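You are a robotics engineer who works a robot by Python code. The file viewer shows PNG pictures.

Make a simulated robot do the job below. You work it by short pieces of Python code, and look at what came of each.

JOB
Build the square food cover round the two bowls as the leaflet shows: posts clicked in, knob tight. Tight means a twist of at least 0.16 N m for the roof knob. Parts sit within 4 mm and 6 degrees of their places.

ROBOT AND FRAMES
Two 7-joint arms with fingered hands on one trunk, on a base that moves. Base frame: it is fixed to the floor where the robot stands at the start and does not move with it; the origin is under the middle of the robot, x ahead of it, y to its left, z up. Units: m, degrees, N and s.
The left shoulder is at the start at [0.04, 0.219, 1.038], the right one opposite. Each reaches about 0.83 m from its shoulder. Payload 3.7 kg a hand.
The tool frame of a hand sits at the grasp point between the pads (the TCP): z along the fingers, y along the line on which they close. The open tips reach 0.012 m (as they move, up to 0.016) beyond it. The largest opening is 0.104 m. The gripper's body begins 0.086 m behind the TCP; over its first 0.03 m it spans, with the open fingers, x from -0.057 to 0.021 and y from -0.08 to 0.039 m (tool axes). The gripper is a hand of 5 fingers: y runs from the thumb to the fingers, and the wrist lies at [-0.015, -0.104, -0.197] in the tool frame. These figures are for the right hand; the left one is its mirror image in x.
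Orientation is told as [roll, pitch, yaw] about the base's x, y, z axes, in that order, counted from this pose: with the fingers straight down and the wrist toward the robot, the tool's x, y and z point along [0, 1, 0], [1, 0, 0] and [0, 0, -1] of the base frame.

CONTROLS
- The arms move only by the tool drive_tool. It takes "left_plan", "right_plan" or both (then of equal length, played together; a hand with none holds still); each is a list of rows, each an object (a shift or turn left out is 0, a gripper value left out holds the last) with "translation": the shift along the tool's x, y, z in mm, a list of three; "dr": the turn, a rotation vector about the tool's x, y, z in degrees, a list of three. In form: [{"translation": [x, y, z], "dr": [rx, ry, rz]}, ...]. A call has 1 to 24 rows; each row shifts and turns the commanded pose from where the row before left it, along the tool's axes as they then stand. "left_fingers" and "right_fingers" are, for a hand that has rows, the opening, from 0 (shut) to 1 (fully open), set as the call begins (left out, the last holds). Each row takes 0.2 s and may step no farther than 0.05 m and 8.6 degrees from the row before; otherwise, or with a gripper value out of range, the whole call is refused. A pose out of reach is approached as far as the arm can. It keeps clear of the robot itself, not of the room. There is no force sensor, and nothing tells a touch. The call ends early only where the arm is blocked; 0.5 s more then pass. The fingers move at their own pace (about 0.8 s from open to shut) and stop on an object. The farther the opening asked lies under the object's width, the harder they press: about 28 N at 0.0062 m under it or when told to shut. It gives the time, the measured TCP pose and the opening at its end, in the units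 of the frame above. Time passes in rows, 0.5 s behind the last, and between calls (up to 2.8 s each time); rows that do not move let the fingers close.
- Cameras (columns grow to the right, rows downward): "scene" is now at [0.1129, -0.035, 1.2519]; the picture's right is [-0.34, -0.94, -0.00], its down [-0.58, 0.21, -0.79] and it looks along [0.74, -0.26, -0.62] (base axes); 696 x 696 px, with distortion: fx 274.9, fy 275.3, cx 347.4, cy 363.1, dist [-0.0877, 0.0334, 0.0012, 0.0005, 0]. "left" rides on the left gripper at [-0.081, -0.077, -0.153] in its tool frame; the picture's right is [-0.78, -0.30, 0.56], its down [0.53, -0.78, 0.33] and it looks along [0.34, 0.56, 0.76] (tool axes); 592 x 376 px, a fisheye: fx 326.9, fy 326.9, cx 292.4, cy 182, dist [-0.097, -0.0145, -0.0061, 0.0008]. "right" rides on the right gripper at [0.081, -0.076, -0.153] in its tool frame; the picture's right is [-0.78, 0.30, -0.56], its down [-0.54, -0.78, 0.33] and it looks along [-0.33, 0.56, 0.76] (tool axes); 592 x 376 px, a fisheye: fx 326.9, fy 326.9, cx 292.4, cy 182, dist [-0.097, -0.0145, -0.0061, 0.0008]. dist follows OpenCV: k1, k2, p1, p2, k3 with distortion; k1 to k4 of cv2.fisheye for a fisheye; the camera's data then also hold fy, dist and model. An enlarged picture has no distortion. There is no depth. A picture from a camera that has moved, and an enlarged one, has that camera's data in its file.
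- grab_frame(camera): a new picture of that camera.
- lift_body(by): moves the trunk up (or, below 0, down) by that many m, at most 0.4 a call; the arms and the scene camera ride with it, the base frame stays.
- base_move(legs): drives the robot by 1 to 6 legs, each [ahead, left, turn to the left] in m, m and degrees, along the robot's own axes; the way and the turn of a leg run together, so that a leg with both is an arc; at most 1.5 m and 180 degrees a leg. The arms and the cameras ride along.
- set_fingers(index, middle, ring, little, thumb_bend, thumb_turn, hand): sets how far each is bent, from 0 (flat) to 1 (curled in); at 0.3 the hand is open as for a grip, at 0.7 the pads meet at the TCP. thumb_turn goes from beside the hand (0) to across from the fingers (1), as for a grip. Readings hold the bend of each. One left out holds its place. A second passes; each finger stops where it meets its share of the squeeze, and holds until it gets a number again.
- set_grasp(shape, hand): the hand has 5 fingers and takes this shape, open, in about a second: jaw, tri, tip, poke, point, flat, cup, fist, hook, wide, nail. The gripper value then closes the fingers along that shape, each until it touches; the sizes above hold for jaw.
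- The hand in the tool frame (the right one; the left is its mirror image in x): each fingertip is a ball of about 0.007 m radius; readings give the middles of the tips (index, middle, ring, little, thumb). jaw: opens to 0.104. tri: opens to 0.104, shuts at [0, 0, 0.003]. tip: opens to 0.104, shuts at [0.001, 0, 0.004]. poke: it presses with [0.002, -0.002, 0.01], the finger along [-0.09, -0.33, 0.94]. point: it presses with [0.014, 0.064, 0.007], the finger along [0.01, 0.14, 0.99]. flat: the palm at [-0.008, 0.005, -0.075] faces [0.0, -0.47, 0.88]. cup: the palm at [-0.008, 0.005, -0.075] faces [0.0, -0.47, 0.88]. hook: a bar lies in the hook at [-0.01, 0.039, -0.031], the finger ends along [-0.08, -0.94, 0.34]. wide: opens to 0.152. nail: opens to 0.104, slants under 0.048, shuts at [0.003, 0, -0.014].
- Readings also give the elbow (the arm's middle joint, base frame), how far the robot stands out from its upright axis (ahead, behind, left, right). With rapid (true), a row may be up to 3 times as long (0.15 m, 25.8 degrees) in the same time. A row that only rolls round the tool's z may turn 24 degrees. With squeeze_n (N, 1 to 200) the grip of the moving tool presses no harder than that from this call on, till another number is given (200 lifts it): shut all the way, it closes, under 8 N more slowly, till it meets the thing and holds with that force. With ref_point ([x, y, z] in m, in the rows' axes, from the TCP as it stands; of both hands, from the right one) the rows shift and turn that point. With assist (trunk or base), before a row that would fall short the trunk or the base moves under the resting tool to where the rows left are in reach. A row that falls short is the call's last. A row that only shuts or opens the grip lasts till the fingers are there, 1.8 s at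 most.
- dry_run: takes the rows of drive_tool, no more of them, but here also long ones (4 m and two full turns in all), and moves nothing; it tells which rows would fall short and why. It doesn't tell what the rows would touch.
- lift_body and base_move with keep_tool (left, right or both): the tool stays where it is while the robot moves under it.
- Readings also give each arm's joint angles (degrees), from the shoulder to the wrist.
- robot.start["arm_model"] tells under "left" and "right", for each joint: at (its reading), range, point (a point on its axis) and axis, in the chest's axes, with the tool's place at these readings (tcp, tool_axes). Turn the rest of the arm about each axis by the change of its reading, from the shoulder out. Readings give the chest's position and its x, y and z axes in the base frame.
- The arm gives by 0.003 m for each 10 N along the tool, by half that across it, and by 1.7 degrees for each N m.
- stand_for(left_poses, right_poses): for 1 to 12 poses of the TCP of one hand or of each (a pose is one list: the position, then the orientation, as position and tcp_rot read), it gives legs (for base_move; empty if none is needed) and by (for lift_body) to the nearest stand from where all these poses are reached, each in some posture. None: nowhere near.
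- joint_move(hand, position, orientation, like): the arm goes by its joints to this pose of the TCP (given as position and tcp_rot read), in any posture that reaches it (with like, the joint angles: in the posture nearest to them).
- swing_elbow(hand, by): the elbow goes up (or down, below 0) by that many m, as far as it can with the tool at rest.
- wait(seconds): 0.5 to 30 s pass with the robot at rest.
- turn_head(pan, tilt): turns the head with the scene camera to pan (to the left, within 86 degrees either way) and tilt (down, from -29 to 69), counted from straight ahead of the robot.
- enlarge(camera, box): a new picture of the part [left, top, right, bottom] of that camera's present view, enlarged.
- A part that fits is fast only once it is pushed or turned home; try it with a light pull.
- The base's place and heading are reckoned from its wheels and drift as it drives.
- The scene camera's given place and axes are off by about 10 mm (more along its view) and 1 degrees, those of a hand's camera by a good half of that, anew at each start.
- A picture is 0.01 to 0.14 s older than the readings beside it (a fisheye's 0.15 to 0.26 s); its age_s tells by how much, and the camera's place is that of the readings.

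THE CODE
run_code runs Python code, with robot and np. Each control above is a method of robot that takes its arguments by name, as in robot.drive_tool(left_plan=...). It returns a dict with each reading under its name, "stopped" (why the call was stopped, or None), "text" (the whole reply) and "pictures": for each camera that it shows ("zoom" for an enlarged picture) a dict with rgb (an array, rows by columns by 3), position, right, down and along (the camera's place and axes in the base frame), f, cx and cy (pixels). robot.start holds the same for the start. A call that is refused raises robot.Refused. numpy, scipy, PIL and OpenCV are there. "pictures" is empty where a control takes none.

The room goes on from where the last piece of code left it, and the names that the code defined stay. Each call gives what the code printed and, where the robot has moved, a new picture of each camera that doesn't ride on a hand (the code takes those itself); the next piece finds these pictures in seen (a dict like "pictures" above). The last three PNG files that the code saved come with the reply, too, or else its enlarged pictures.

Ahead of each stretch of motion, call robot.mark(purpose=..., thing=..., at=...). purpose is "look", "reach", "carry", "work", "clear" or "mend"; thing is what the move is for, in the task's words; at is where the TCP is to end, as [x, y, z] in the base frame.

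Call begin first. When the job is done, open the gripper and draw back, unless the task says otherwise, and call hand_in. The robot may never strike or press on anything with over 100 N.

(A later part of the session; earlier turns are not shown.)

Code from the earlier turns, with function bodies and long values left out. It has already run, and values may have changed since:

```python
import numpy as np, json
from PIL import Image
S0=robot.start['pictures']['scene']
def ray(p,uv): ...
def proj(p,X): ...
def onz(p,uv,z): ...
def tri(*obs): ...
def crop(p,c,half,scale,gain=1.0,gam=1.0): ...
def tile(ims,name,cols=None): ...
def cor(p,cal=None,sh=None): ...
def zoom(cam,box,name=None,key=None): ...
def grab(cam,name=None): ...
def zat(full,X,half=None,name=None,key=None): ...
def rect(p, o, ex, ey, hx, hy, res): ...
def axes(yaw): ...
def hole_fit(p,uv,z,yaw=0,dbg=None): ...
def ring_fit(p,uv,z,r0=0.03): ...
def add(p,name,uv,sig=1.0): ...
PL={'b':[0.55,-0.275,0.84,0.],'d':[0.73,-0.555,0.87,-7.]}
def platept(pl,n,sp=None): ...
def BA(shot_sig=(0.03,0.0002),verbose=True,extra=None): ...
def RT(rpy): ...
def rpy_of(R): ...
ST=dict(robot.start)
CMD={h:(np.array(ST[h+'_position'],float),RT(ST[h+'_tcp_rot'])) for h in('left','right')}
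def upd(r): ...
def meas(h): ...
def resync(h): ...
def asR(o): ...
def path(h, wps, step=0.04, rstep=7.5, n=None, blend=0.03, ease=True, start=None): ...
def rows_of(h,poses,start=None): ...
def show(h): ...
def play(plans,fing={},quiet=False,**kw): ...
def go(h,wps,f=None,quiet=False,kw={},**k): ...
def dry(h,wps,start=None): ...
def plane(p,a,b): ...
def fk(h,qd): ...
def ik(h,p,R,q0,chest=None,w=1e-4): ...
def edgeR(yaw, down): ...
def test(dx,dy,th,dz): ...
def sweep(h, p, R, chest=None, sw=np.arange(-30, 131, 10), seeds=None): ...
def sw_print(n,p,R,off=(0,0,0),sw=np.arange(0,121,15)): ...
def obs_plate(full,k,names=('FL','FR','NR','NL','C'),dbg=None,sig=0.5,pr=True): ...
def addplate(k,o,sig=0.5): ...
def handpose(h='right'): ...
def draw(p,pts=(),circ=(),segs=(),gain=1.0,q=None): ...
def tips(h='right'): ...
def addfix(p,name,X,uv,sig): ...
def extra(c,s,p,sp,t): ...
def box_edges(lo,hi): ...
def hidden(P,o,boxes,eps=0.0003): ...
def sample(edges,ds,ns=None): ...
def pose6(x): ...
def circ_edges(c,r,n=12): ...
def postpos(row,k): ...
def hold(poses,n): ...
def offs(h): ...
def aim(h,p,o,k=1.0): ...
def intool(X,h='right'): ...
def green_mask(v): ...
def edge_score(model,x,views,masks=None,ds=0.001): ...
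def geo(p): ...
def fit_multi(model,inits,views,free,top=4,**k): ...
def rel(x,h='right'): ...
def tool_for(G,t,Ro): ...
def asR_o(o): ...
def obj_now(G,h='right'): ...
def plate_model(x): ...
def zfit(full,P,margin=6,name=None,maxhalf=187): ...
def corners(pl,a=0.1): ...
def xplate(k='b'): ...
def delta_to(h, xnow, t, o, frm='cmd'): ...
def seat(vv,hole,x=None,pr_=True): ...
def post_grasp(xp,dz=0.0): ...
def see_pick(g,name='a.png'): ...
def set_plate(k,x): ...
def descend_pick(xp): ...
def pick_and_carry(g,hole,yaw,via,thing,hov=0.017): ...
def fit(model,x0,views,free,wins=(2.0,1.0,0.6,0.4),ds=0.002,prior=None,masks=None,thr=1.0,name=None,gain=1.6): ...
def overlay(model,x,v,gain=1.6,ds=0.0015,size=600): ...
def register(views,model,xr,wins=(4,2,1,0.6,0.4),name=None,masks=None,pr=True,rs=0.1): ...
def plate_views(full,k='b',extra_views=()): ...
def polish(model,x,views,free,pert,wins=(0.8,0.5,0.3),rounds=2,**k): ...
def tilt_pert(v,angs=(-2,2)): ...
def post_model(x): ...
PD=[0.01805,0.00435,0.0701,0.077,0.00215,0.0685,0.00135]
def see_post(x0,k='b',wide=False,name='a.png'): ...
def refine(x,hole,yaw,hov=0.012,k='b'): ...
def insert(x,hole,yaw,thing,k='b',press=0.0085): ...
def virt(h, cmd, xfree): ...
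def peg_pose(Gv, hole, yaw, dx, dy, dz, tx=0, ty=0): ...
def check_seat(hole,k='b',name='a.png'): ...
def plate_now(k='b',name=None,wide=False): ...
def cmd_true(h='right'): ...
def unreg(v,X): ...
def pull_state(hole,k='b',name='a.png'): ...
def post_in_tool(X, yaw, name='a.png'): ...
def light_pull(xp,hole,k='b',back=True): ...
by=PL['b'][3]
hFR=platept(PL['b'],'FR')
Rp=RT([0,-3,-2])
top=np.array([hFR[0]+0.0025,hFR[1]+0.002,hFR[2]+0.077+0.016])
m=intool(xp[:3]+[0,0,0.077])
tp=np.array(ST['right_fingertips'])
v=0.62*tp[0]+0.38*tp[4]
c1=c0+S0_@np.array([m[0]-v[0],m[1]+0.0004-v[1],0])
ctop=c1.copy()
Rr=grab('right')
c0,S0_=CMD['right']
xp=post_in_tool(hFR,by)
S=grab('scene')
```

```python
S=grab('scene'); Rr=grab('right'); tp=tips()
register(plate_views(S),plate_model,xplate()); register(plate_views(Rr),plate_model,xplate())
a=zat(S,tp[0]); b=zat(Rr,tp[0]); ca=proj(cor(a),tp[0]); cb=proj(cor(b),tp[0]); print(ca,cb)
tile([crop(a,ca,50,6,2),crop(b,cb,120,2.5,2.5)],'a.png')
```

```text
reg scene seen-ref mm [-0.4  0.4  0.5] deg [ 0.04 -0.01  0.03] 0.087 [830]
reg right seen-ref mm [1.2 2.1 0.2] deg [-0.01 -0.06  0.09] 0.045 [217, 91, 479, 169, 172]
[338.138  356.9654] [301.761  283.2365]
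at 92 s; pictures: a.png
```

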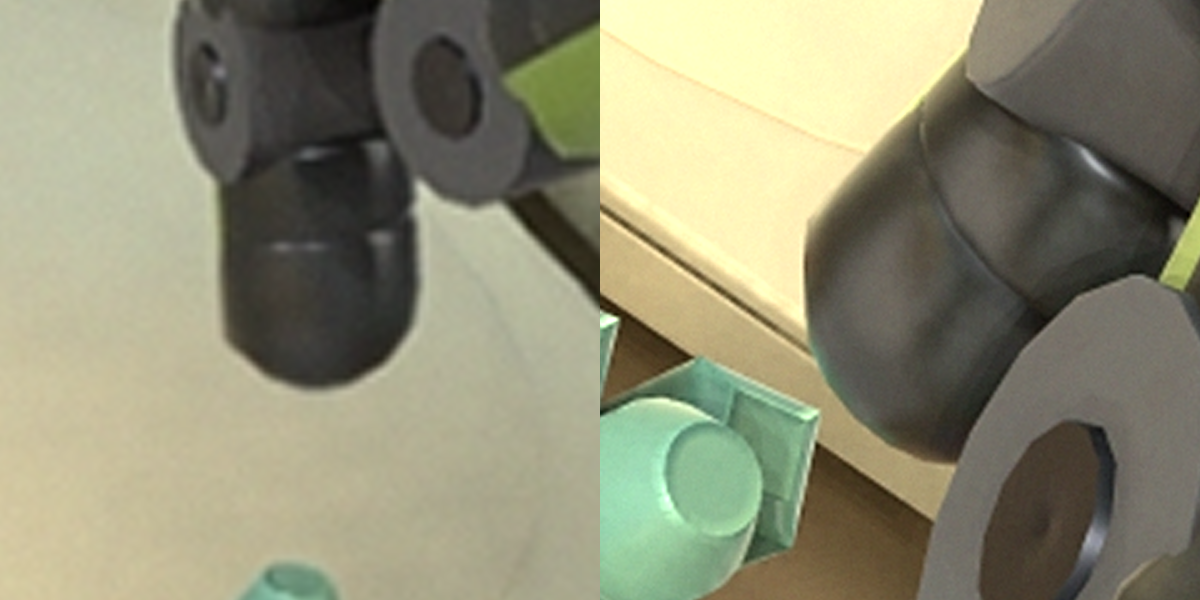

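```python
X,e=tri((cor(a),ca+[3.3,-1.3]),(cor(b),cb+[27,-2])); print(X,e,'in tool',intool(unreg(b,X)), 'tip - post top',(X-hFR-[0,0,0.077])*1e3)
TIP=intool(unreg(b,X))
def poke_pose(top,h,R):   # ball centre h above the point top (in the hand's own reckoning)
    return np.array(top)+[0,0,h]-R@TIP,R
Rk=RT([-3,-17,-2]); topU=unreg(b,hFR+[0,0,0.077])
w=poke_pose(topU,0.007+0.004,Rk); w=aim('right',w[0],w[1],0.5)
play({'right':hold(path('right',[w],step=0.008,rstep=5),2)}); print(ST['right_fingertips'])
xp=post_in_tool(hFR,by); print('ball - top mm',(meas('right')[0]+meas('right')[1]@TIP-xp[:3]-[0,0,0.077])*1e3)
```

```text
[ 0.6701 -0.3663  0.9196] [0.1, 0.1] in tool [0.0029 0.0042 0.0041] tip - post top [-0.0596  3.3833 24.0331]
t=93.2 right pos [ 0.6671 -0.3703  0.9101] rot [-3.3, -17.2, -2.1] gap 0.0 | meas-cmd mm [ 1.4 -0.6  0.5] deg [-0.19 -0.04 -0.08] stopped None
[[0.0036, 0.0003, 0.0029], [-0.0089, -0.0049, -0.0472], [-0.0247, -0.0071, -0.0554], [-0.0376, -0.0088, -0.0613], [0.0059, -0.0034, -0.0404]]
post seen off [ 1.5  1.7 -1. ] 4.3 0.728 tip in tool [ 3.4 -0.4 16. ]
ball - top mm [ 0.8893  0.1072 12.6552]
at 93 s; pictures: scene, a.png
```

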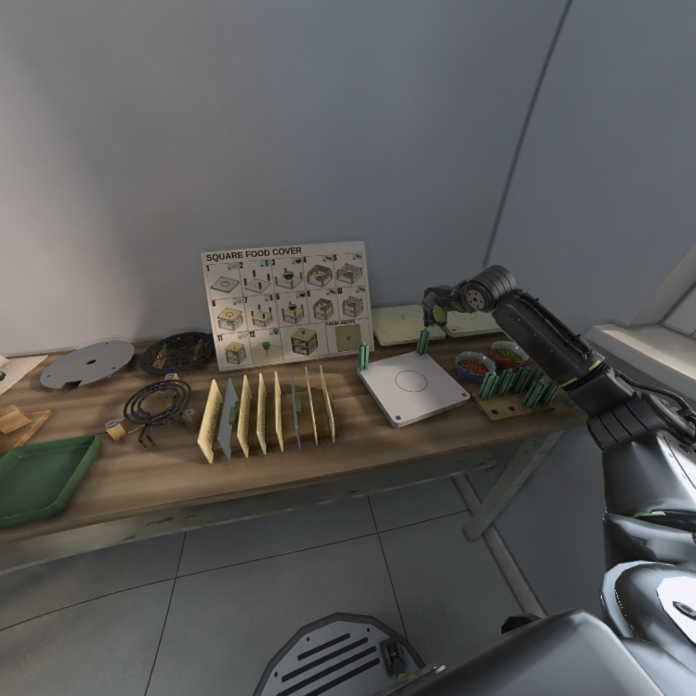

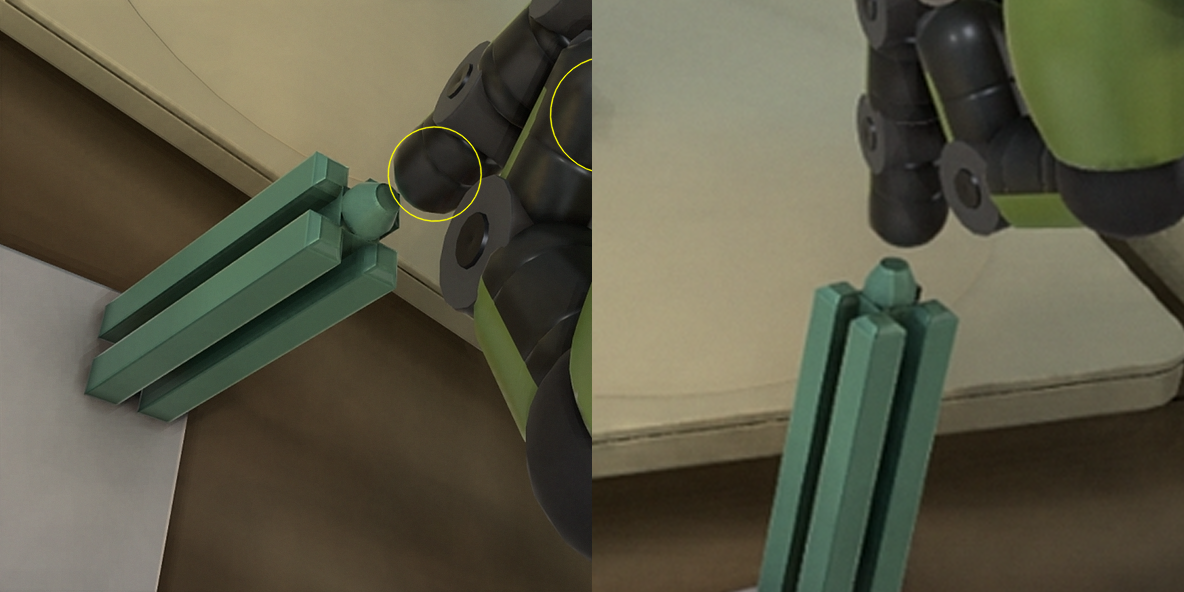

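```python
def ball_off(xp): return tips()[0]-xp[:3]-[0,0,0.077]
d=ball_off(xp); print(d*1e3)
c0,S0_=CMD['right']; ctouch=c0-[d[0]*0.9,d[1],d[2]-0.007]
play({'right':hold([(ctouch+[0,0,z],S0_) for z in (0.004,0.001,-0.003,-0.007,-0.011,-0.013)],1)}); print(ST['right_fingertips'])
pull_state(hFR,name='b.png'); Rr=grab('right'); zat(Rr,hFR+[0,0,0.055],70,'a.png');
```

```text
[-3.151   1.0416 12.6429]
t=95.1 right pos [ 0.6713 -0.3715  0.8961] rot [-3.2, -17.8, -2.1] gap 0.0 | meas-cmd mm [ 2.8 -0.8  5.1] deg [-0.12 -0.65 -0.05] stopped None
[[0.0009, 0.0051, 0.0036], [-0.0089, -0.0049, -0.0472], [-0.0247, -0.0071, -0.0554], [-0.0376, -0.0088, -0.0613], [0.0059, -0.0034, -0.0404]]
plate [-0.5  0.3  0.5] [ 0.05 -0.02  0.04] 0.089 socket moved [-0.4  0.4  0.5]
post-socket [0.02 0.02 0.07] [-0.21 -0.4   3.3 ] 0.768
at 95 s; pictures: scene, b.png, a.png
```

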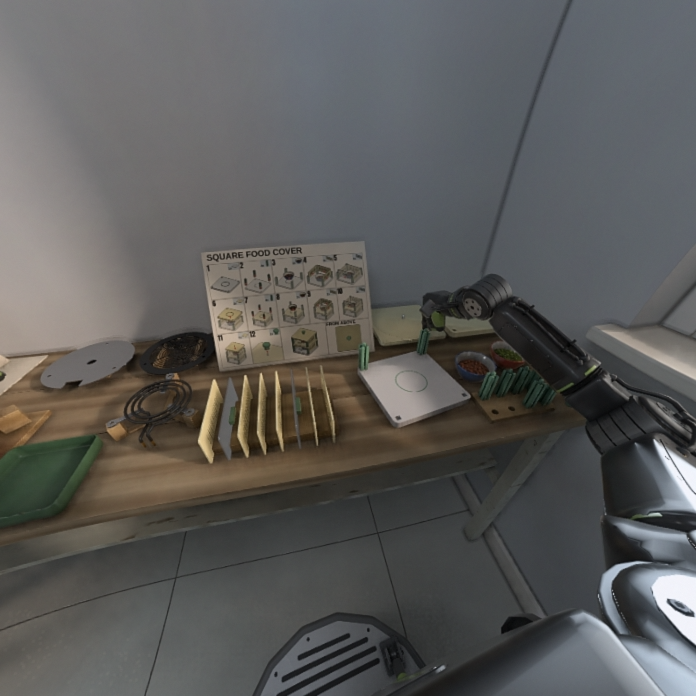

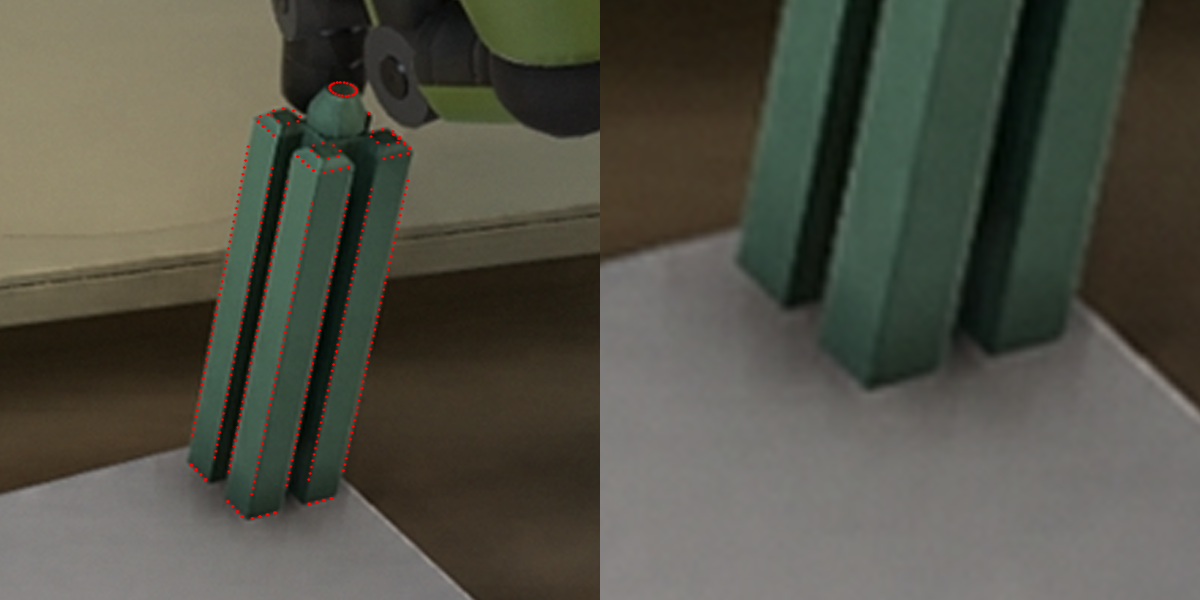

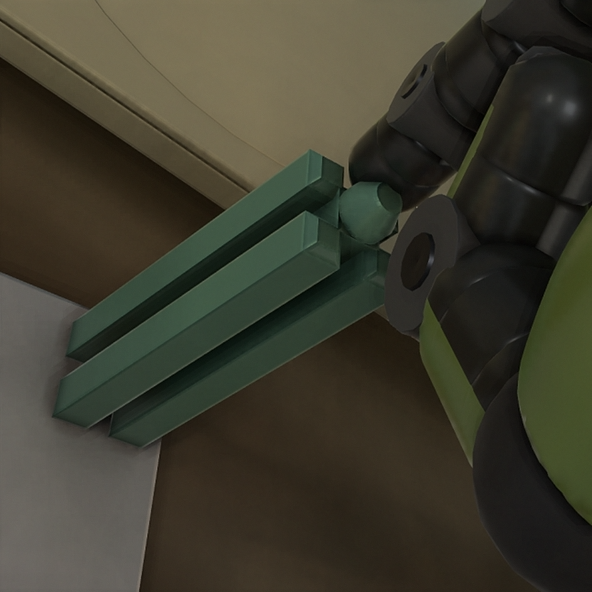

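```python
c0,S0_=CMD['right']; PALM=np.array([-0.008,0.005,-0.075])
Rm=RT([0,-27,-5])
play({'right':path('right',[(c0+[0,0,0.025],S0_),(np.array([0.69,-0.365,0.93]),Rm)],step=0.02,blend=0.006)},quiet=True)
r=upd(robot.set_grasp(shape='flat',hand='right')); show('right'); print(ST['right_fingertips'],ST['right_bend'],ST['right_joint angles'],ST['right_elbow'])
S=grab('scene'); p,R=meas('right'); a=zat(S,p+R@PALM,75); Image.fromarray(draw(a,[p+R@PALM],[(t,0.007) for t in tips()],gain=1.6)).save('a.png'); grab('right','b.png')
s=cor(S0); sa=cor(S)
print('leaflet BR',onz(sa,(373,353),0.8026),'BL',onz(sa,(218,372),0.8026))
print('tips rel palm',(tips()-(p+R@PALM)).round(3))
```

```text
t=97.3 right pos [ 0.6906 -0.3645  0.9302] rot [0.1, -26.7, -4.6] gap 0.0 | meas-cmd mm [0.6 0.5 0.2] deg [0.11 0.29 0.45] stopped None
[[0.0094, 0.0918, -0.0195], [-0.0112, 0.1045, -0.016], [-0.0326, 0.0891, -0.0166], [-0.0561, 0.0671, -0.0286], [0.0437, 0.0538, -0.0479]] [0.03, 0.02, 0.08, 0.14, 0.35, 0.22] [55.7, 58.8, -36.8, 91.0, 44.1, -54.2, 29.0] [0.2444, -0.4435, 0.9547]
leaflet BR [ 0.7308 -0.2548  0.8026] BL [0.7803 0.1607 0.8026]
tips rel palm [[ 0.104  0.009 -0.011]
 [ 0.115 -0.012 -0.008]
 [ 0.099 -0.033 -0.014]
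 [ 0.072 -0.054 -0.014]
 [ 0.06   0.047 -0.002]]
at 97 s; pictures: scene, a.png, b.png
```

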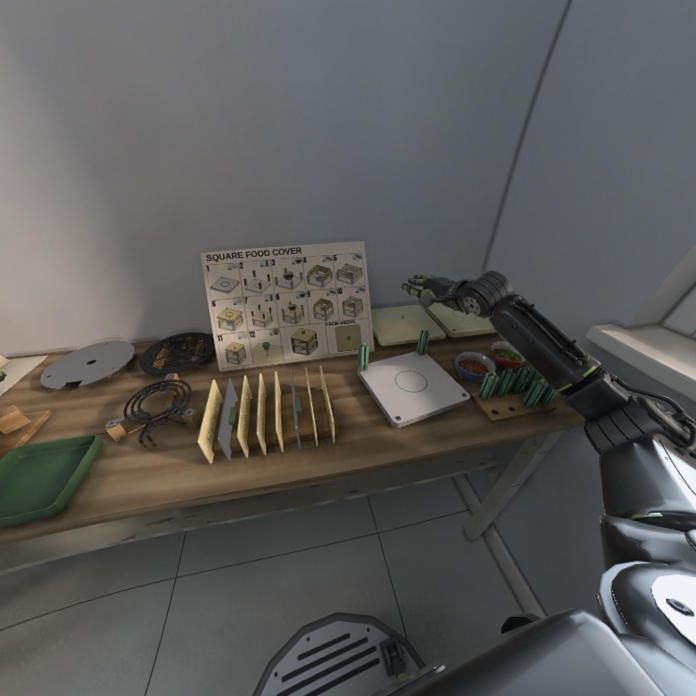

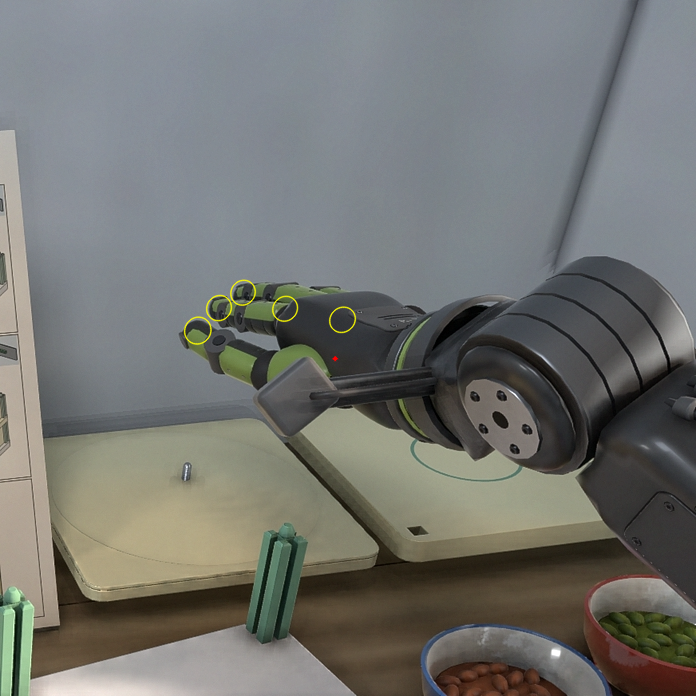

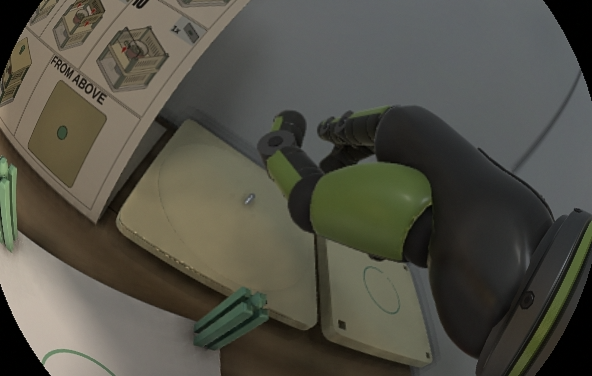

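```python
r=upd(robot.swing_elbow(hand='right',by=0.09)); show('right'); print(ST['right_elbow'],ST['right_joint angles'])
def palm_pose(top,h,R): return np.array(top)+[0,0,h]-R@PALM,R
topU=hFR+[0.001,0.002,0.077]
w=palm_pose(topU,0.012,Rm)
play({'right':hold(path('right',[w],step=0.025),2)}); print(ST['right_elbow'],ST['right_joint angles'])
S=grab('scene'); p,R=meas('right'); a=zat(S,p+R@PALM+[-0.05,0,0],90); Image.fromarray(draw(a,[p+R@PALM],[],gain=1.6)).save('a.png'); Rr=grab('right'); b=zat(Rr,topU,110); Image.fromarray(draw(b,[p+R@PALM],[],gain=2)).save('b.png')
```

```text
t=99.3 right pos [ 0.6901 -0.3661  0.9266] rot [0.0, -27.0, -5.1] gap 0.0 | meas-cmd mm [ 0.1 -1.1 -3.4] deg [ 0.   0.  -0.1] stopped None
[0.2311, -0.4631, 1.036] [86.9, 67.4, -83.3, 91.3, 47.5, -41.0, 47.2]
t=101.9 right pos [ 0.7038 -0.3627  0.8389] rot [0.0, -27.1, -5.1] gap 0.0 | meas-cmd mm [ 2.5 -0.4  0.4] deg [-0.01 -0.1  -0.1 ] stopped None
[0.2419, -0.4554, 1.0013] [75.4, 64.1, -82.8, 86.9, 33.6, -33.0, 58.3]
at 102 s; pictures: scene, a.png, b.png
```

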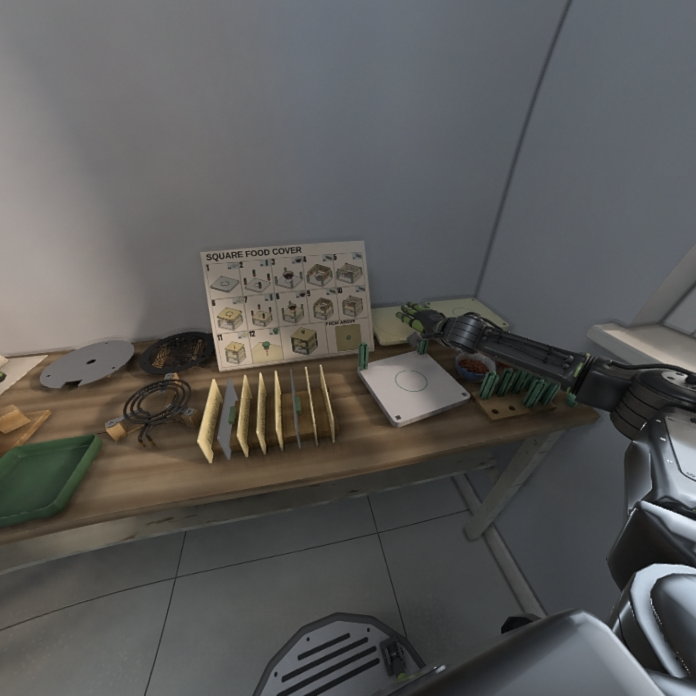

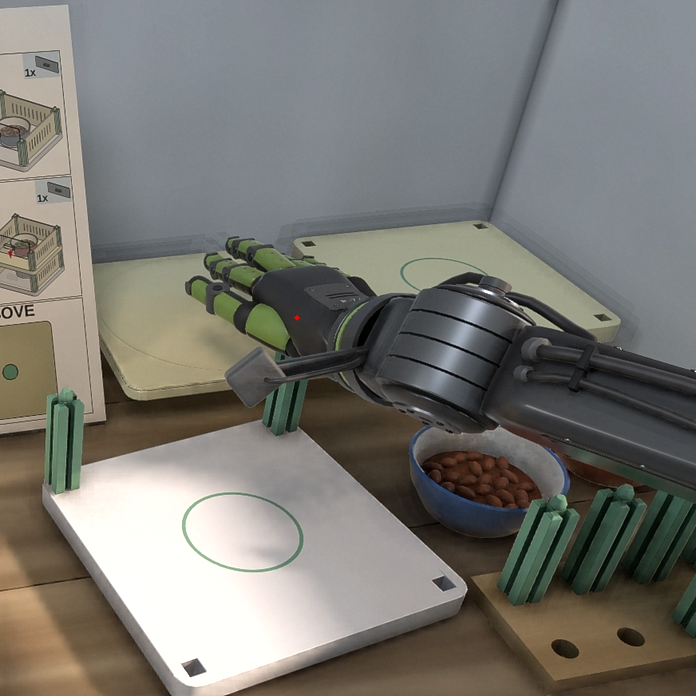

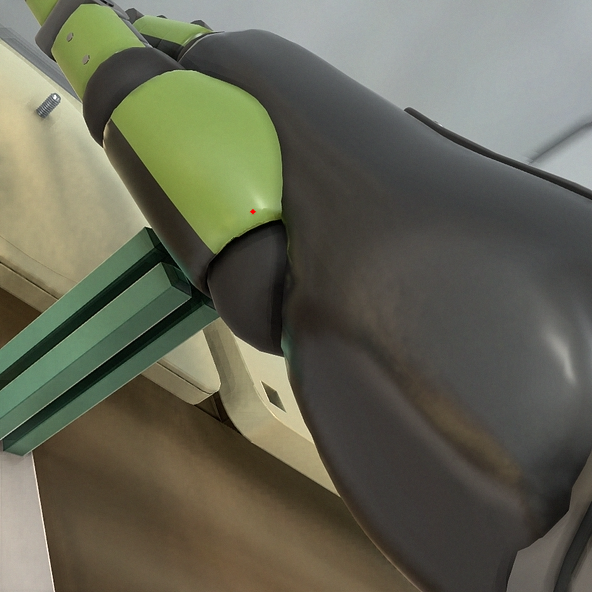

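```python
robot.mark(purpose='work',thing='first post',at=[float(v) for v in palm_pose(topU,0,Rm)[0]])
c0,S0_=CMD['right']; cpalm=c0+[-0.002,0,0]
play({'right':hold([(cpalm+[0,0,-z],S0_) for z in (0.005,0.010,0.014,0.018,0.022)],1)})
def press_state(hole,k='b',name='a.png'):
    S=grab('scene'); ps=zat(S,hole+[0,0,0.025]); x0=xplate(k)
    xb,info=fit(plate_model,x0,plate_views(S,k),range(6),wins=(4,3,1.5,0.8,0.4)); hp=pose6(xb)[1]+pose6(xb)[0]@pose6(x0)[0].T@(hole-x0[:3])
    print('plate',((xb[:3]-x0[:3])*1e3).round(1),(xb[3:6]-x0[3:6]).round(2),info['med'],'socket moved',((hp-hole)*1e3).round(1))
    Rr=grab('right'); pr=zat(Rr,hole+[0,0,0.04],100)
    inits=[np.array(list(hole+[dx,dy,dz])+[b,a,by]+PD) for dx in (-.002,0,.002) for dy in (0,.002,.004) for dz in (-.002,0,.002) for a in (-2,0,2) for b in (-2,0,2)]
    y,info=fit_multi(post_model,inits,[pr],range(6),wins=(1.5,1,0.6,0.4),top=4); print('post (hand cam)',((y[:3]-hole)*1e3).round(1),y[3:6].round(2),info['score'])
    tile([overlay(post_model,y,pr,1.8),crop(ps,proj(cor(ps),hp+[0,0,0.03]),150,2,1.5)],name)
press_state(hFR)
```

```text
t=103.2 right pos [ 0.7005 -0.3612  0.8197] rot [0.0, -27.1, -5.1] gap 0.0 | meas-cmd mm [1.2 1.1 3.2] deg [-0.01 -0.1  -0.1 ] stopped None
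plate [-0.5  0.4  0.6] [ 0.04 -0.02  0.04] 0.086 socket moved [-0.5  0.4  0.6]
post (hand cam) [ 1.4  1.3 -0.8] [-0.35 -1.51  4.12] 0.502
at 103 s; pictures: scene, a.png
```

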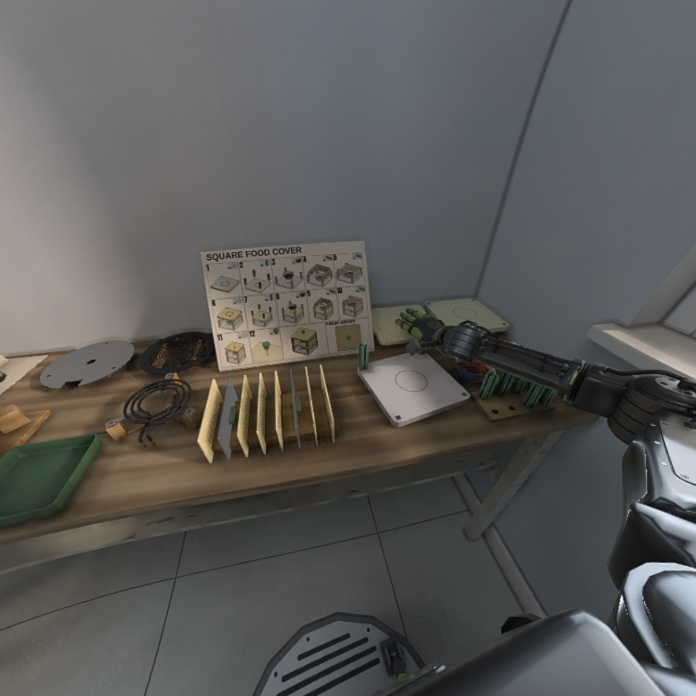

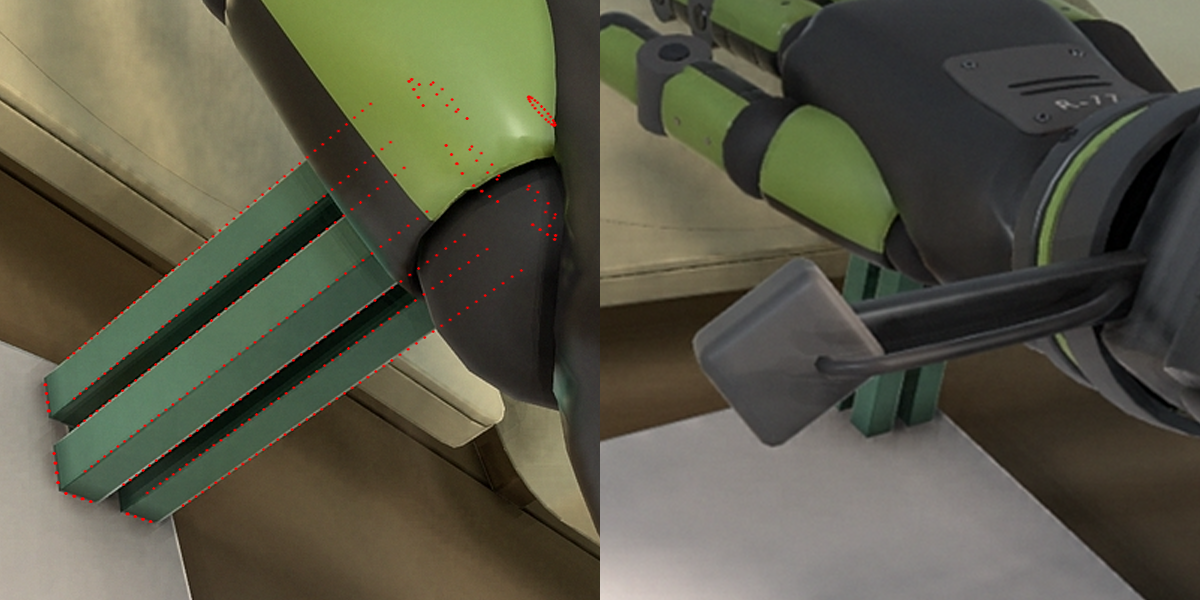

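```python
c0,S0_=CMD['right']
play({'right':hold([(c0+[0.0015,0,-z],S0_) for z in (0.003,0.006,0.009)],1)}); press_state(hFR); print(ST['right_joint angles'],ST['chest position'])
```

```text
t=104.2 right pos [ 0.7006 -0.3608  0.8183] rot [-0.1, -27.0, -5.0] gap 0.0 | meas-cmd mm [-0.2  1.5 10.8] deg [-0.09  0.01 -0.05] stopped None
plate [-0.6  0.3  0.6] [ 0.04 -0.02  0.05] 0.093 socket moved [-0.5  0.4  0.5]
post (hand cam) [ 1.8  0.4 -0.7] [-1.32 -1.33  4.16] 0.483
[72.1, 63.6, -81.9, 86.1, 30.0, -31.4, 61.0] [0.0498, 0.0416, 1.0378]
at 104 s; pictures: scene, a.png
```

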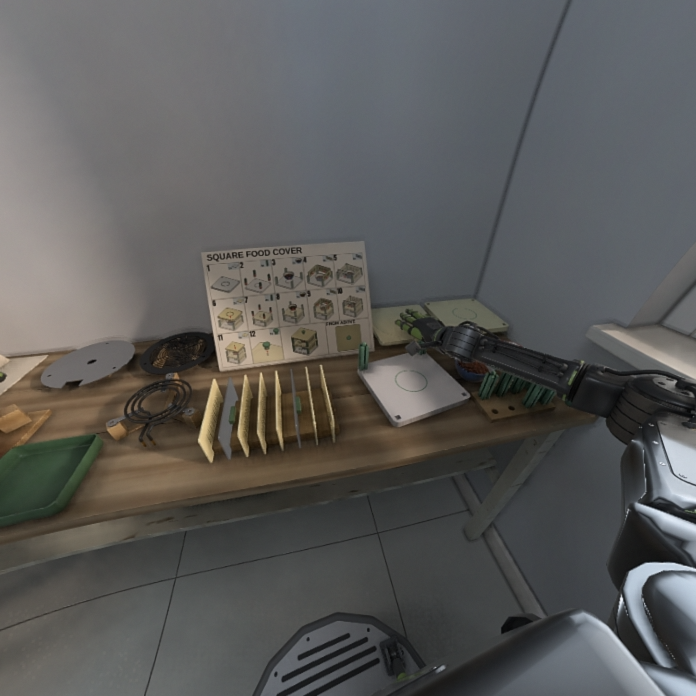

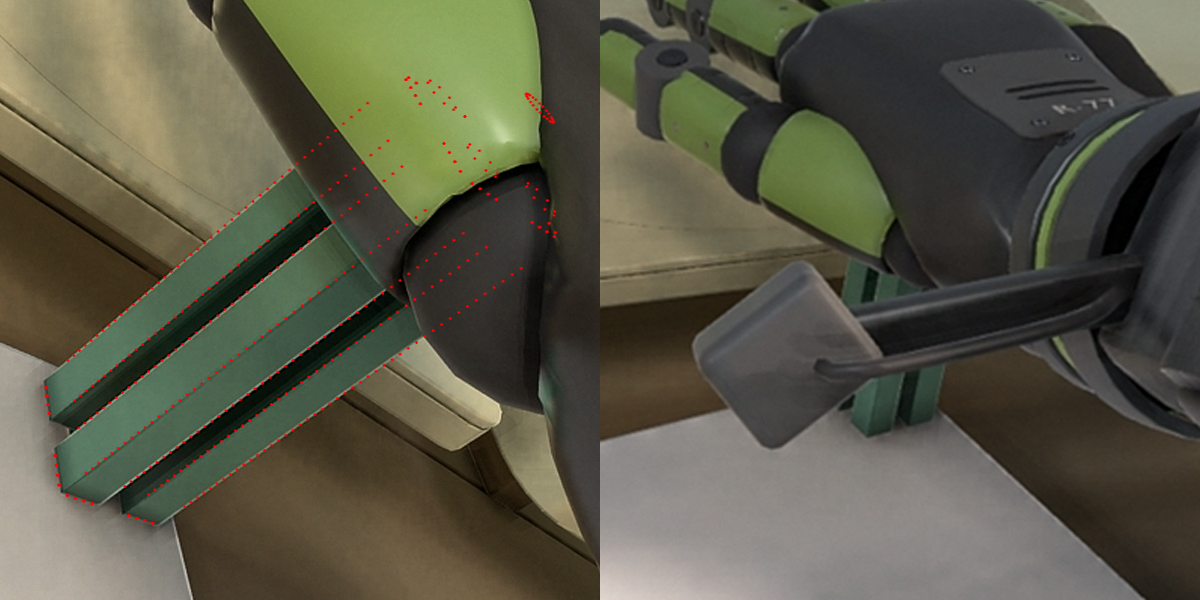

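```python
c0,S0_=CMD['right']
play({'right':hold([(c0+[0.0017,-0.0017,-z],S0_) for z in (0.002,0.005,0.0075)],1)}); press_state(hFR); print(ST['right_joint angles'],ST['chest position'])
```

```text
t=105.0 right pos [ 0.7023 -0.3615  0.8191] rot [-0.3, -27.2, -4.7] gap 0.0 | meas-cmd mm [-0.2  2.5 19.1] deg [-0.28 -0.18  0.16] stopped None
plate [-0.5  0.3  0.6] [0.08 0.05 0.06] 0.087 socket moved [-0.4  0.4  0.4]
post (hand cam) [1.2 2.5 0.3] [0.83 0.44 4.25] 0.495
[72.7, 63.2, -83.6, 85.1, 28.9, -30.4, 62.4] [0.0497, 0.0425, 1.0412]
at 105 s; pictures: scene, a.png
```

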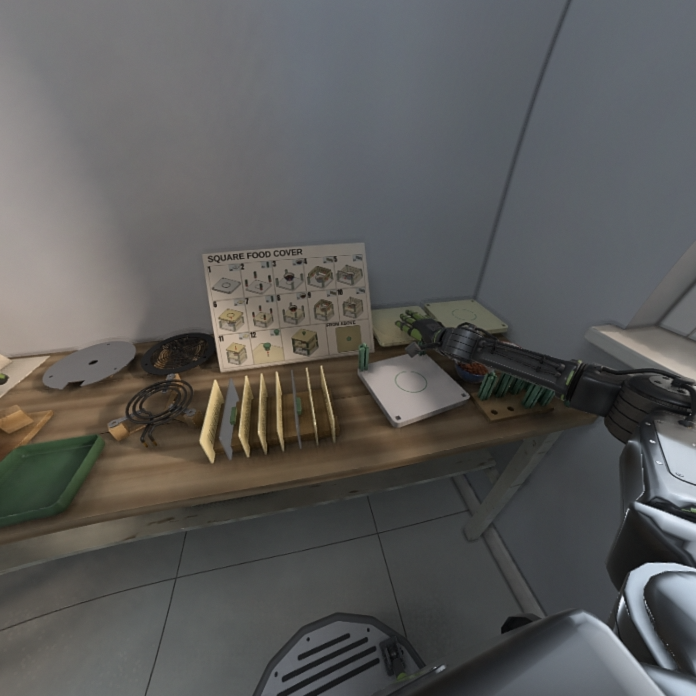

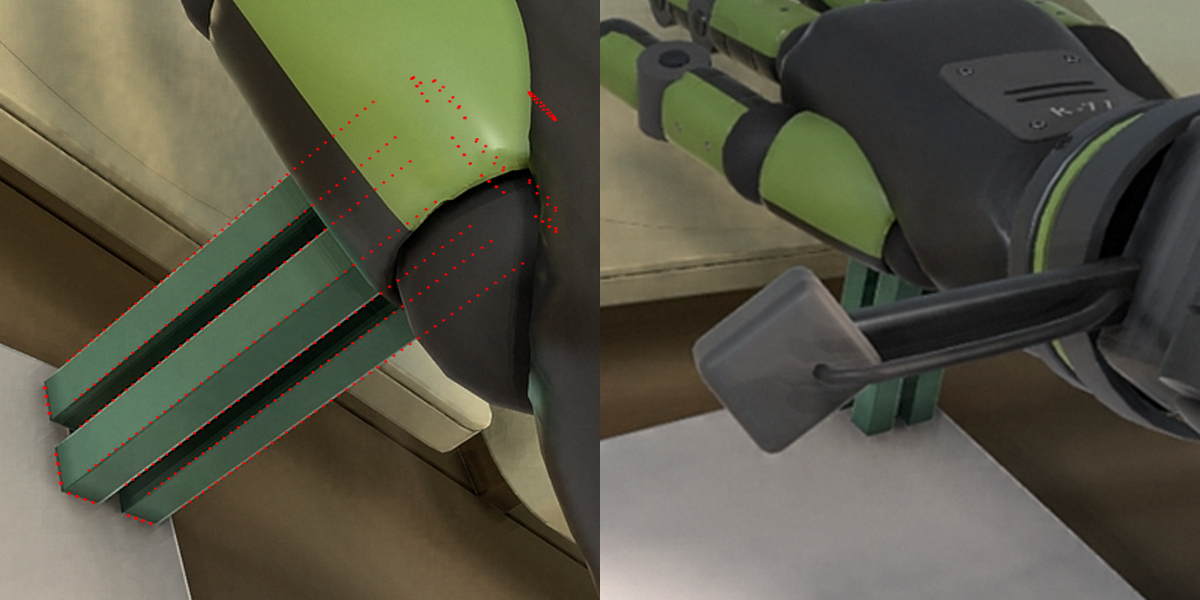

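```python
c0,S0_=CMD['right']
robot.mark(purpose='clear',thing='first post',at=[0.702,-0.362,0.86])
play({'right':[(c0+[0,0,z],S0_) for z in (0.006,0.013,0.02,0.032,0.05,0.06)]})
S=grab('scene'); sa=cor(S); p=zoom('scene',[300,230,440,370],'a.png')
```

```text
t=106.6 right pos [ 0.7037 -0.3638  0.8594] rot [-0.1, -27.0, -5.1] gap 0.0 | meas-cmd mm [ 1.2  0.2 -0.6] deg [-0.09  0.01 -0.15] stopped None
at 107 s; pictures: scene, a.png
```

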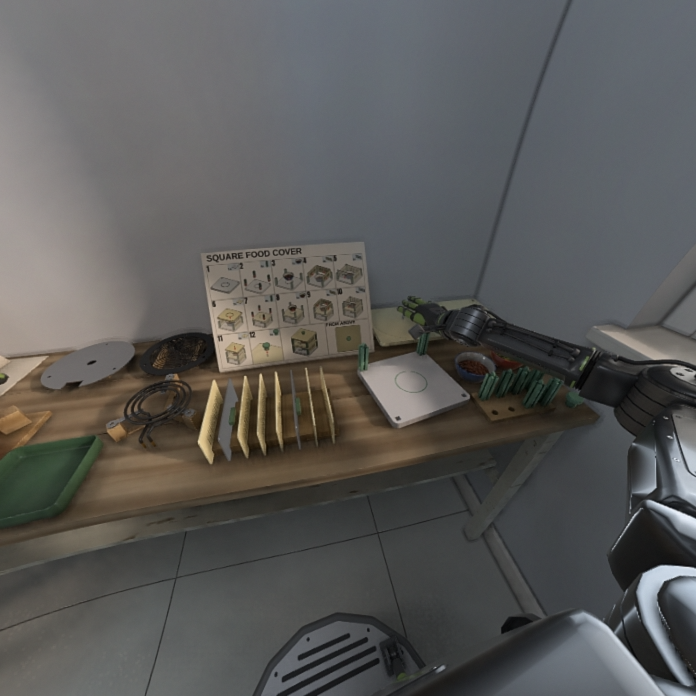

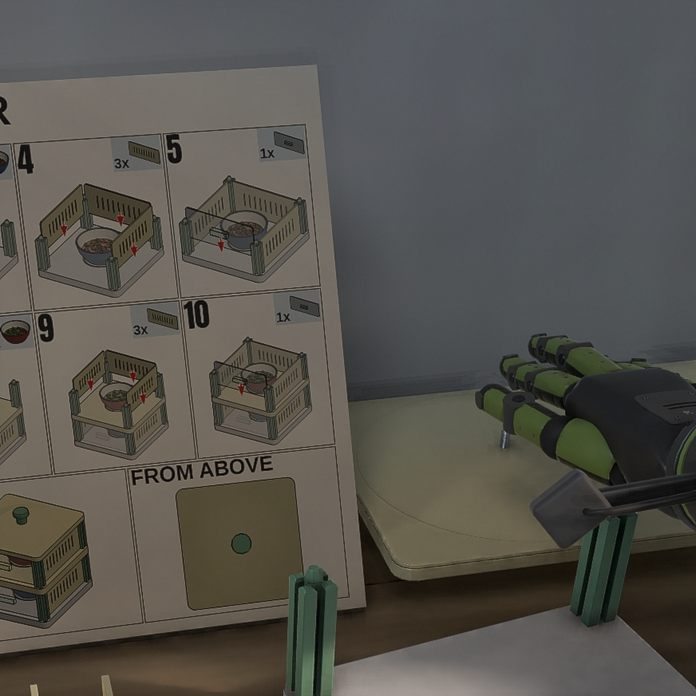

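```python
sa=cor(p); BR=onz(sa,(366,608),0.8026); o,d=ray(sa,(317,65)); n=np.array([0.118,0.993,0]); TR=o+d*((BR-o)@n)/(d@n); print('leaflet',BR,TR)
robot.mark(purpose='work',thing='first post',at=[0.698,-0.362,0.82])
c0,S0_=CMD['right']; ct=np.array([0.7007,-0.362,0.8180])
play({'right':hold(path('right',[(ct+[0,0,0.006],S0_)],step=0.02)+[(ct,S0_),(ct,S0_),(ct+[-0.0025,0,0],S0_),(ct+[-0.005,0,0],S0_)],1)}); press_state(hFR)
```

```text
leaflet [ 0.7359 -0.2615  0.8026] [ 0.8912 -0.28    1.0623]
t=108.7 right pos [ 0.6978 -0.3606  0.8199] rot [-0.1, -27.0, -5.0] gap 0.0 | meas-cmd mm [2.1 1.4 1.9] deg [-0.09  0.01 -0.05] stopped None
plate [-0.3  0.3  0.4] [ 0.04 -0.03  0.07] 0.09 socket moved [-0.2  0.4  0.3]
post (hand cam) [0.9 2.2 0.8] [ 1.08 -2.54  4.02] 0.472
at 109 s; pictures: scene, a.png
```

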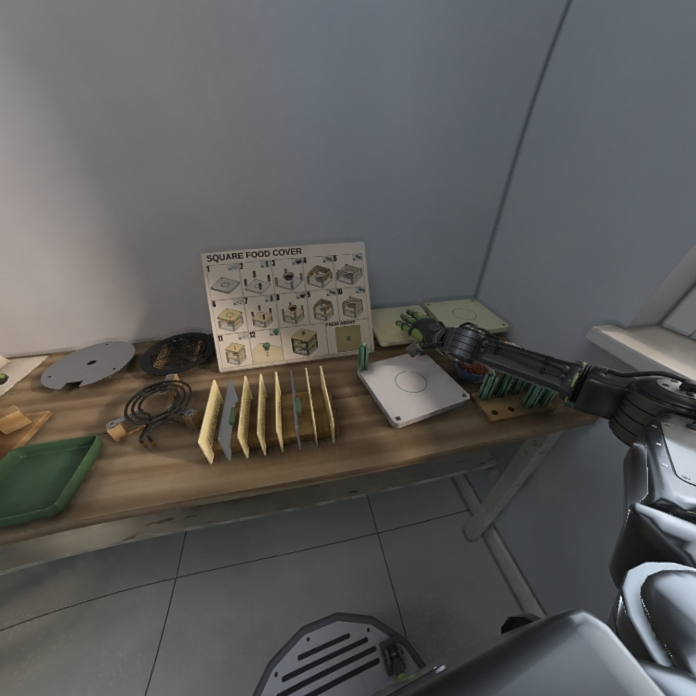

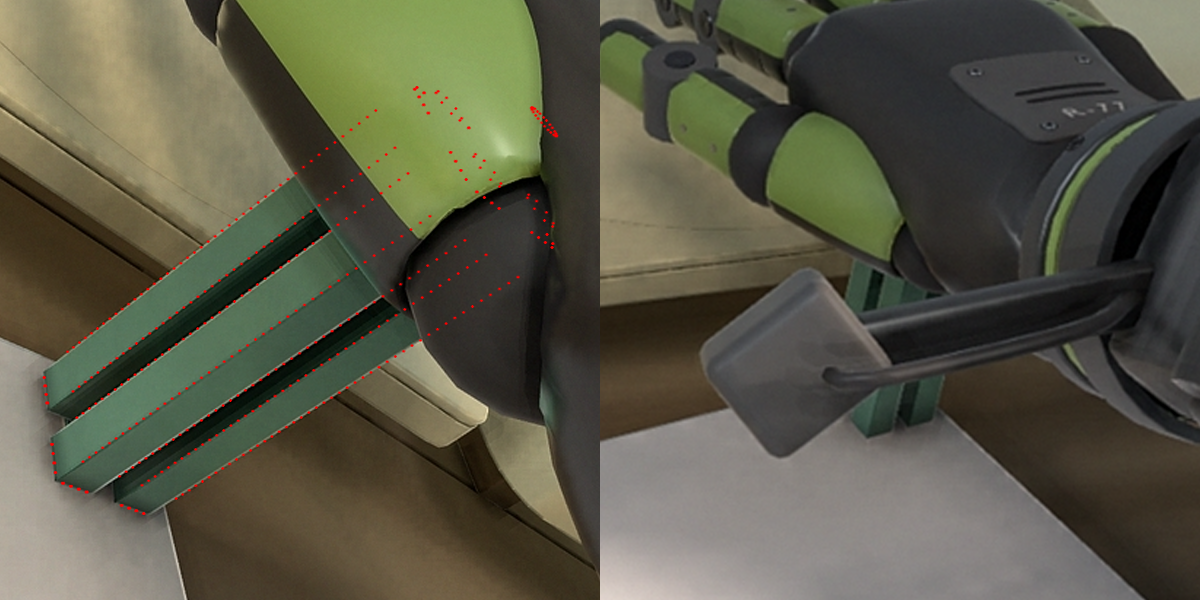

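```python
c0,S0_=CMD['right']; Rp=RT([0,-5,0])
robot.mark(purpose='mend',thing='first post',at=[float(hFR[0]),float(hFR[1]),0.878])
hv=np.array([hFR[0]-0.001,hFR[1]+0.002,0.925])
play({'right':[(c0+[0.004,0,0.002],S0_)]+path('right',[(c0+[0.004,0,0.04],S0_),(hv,Rp)],step=0.03,start=(c0+[0.004,0,0.002],S0_))},quiet=True)
upd(robot.set_grasp(shape='tip',hand='right'))
play({'right':hold(path('right',[(hv+[0,0,-0.012],Rp)],step=0.004),4)},{'right':0.3}); print(ST['right_fingertips'])
xb=plate_now(); set_plate('b',xb); by=PL['b'][3]; hFL=platept(PL['b'],'FL'); hFR=platept(PL['b'],'FR')
xp=post_in_tool(hFR,by)
```

```text
t=113.2 right pos [ 0.6703 -0.3667  0.9122] rot [0.1, -5.1, -0.1] gap 0.028 | meas-cmd mm [ 1.2  1.  -0.8] deg [ 0.1  -0.1  -0.09] stopped None
[[-0.0003, 0.0215, 0.0041], [-0.0085, -0.004, -0.048], [-0.0255, -0.007, -0.0558], [-0.0372, -0.0076, -0.0619], [0.0001, -0.0219, 0.0036]]
plate moved [-0.  -0.1] 0.01 0.129 0.88
post seen off [ 1.4  3.1 -0.7] 4.1 0.604 tip in tool [-0.  -0.3 17.3]
at 113 s; pictures: scene, a.png
```

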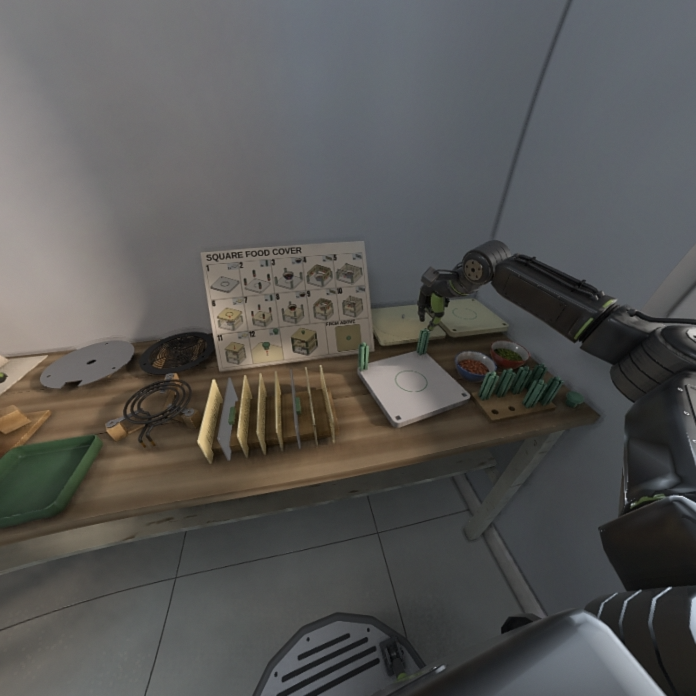

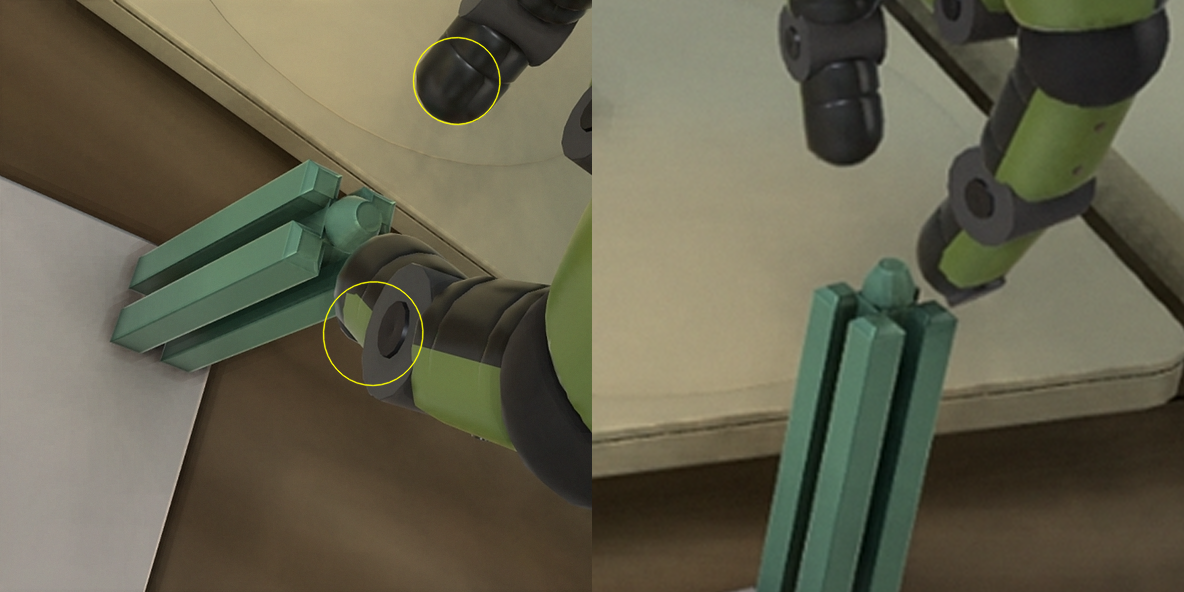

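```python
cg=light_pull(xp,hFR)
x,vv=see_post(list(hFR+[0,0,0.002])+[0,0,by],wide=True,name='b.png'); print((x[:3]-hFR)*1e3,x[3:6],by)
```

```text
t=116.6 right pos [ 0.6723 -0.3686  0.8865] rot [0.2, -5.1, -0.1] gap 0.0087 | meas-cmd mm [ 1.4 -0.4  1.7] deg [ 0.2  -0.1  -0.08] stopped None
[[0.001, 0.0093, 0.004], [-0.0082, -0.0027, -0.055], [-0.0245, -0.0053, -0.0614], [-0.0369, -0.0069, -0.0679], [0.0005, -0.0145, 0.0029]]
plate [-0.5  0.4  0.6] [ 0.05 -0.    0.04] 0.084 socket moved [-0.4  0.5  0.5]
post-socket [0.04 0.05 0.66] [-2.06  0.86  1.37] 0.484
reg scene seen-ref mm [-0.4  0.4  0.6] deg [ 0.03 -0.01  0.03] 0.082 [853]
reg right seen-ref mm [0.1 2.8 1. ] deg [ 0.07 -0.03  0.09] 0.044 [67, 135, 81, 392, 121, 132]
right [ 0.6705 -0.37    0.8203  0.8121  4.5675  2.4634] 0.664 | scene says along ray mm -4.3 miss [0.1, 0.1] 0.581
[-0.0339  0.1708  2.7818] [0.8121 4.5675 2.4634] 3.953830137880829
at 117 s; pictures: scene, a.png, b.png
```

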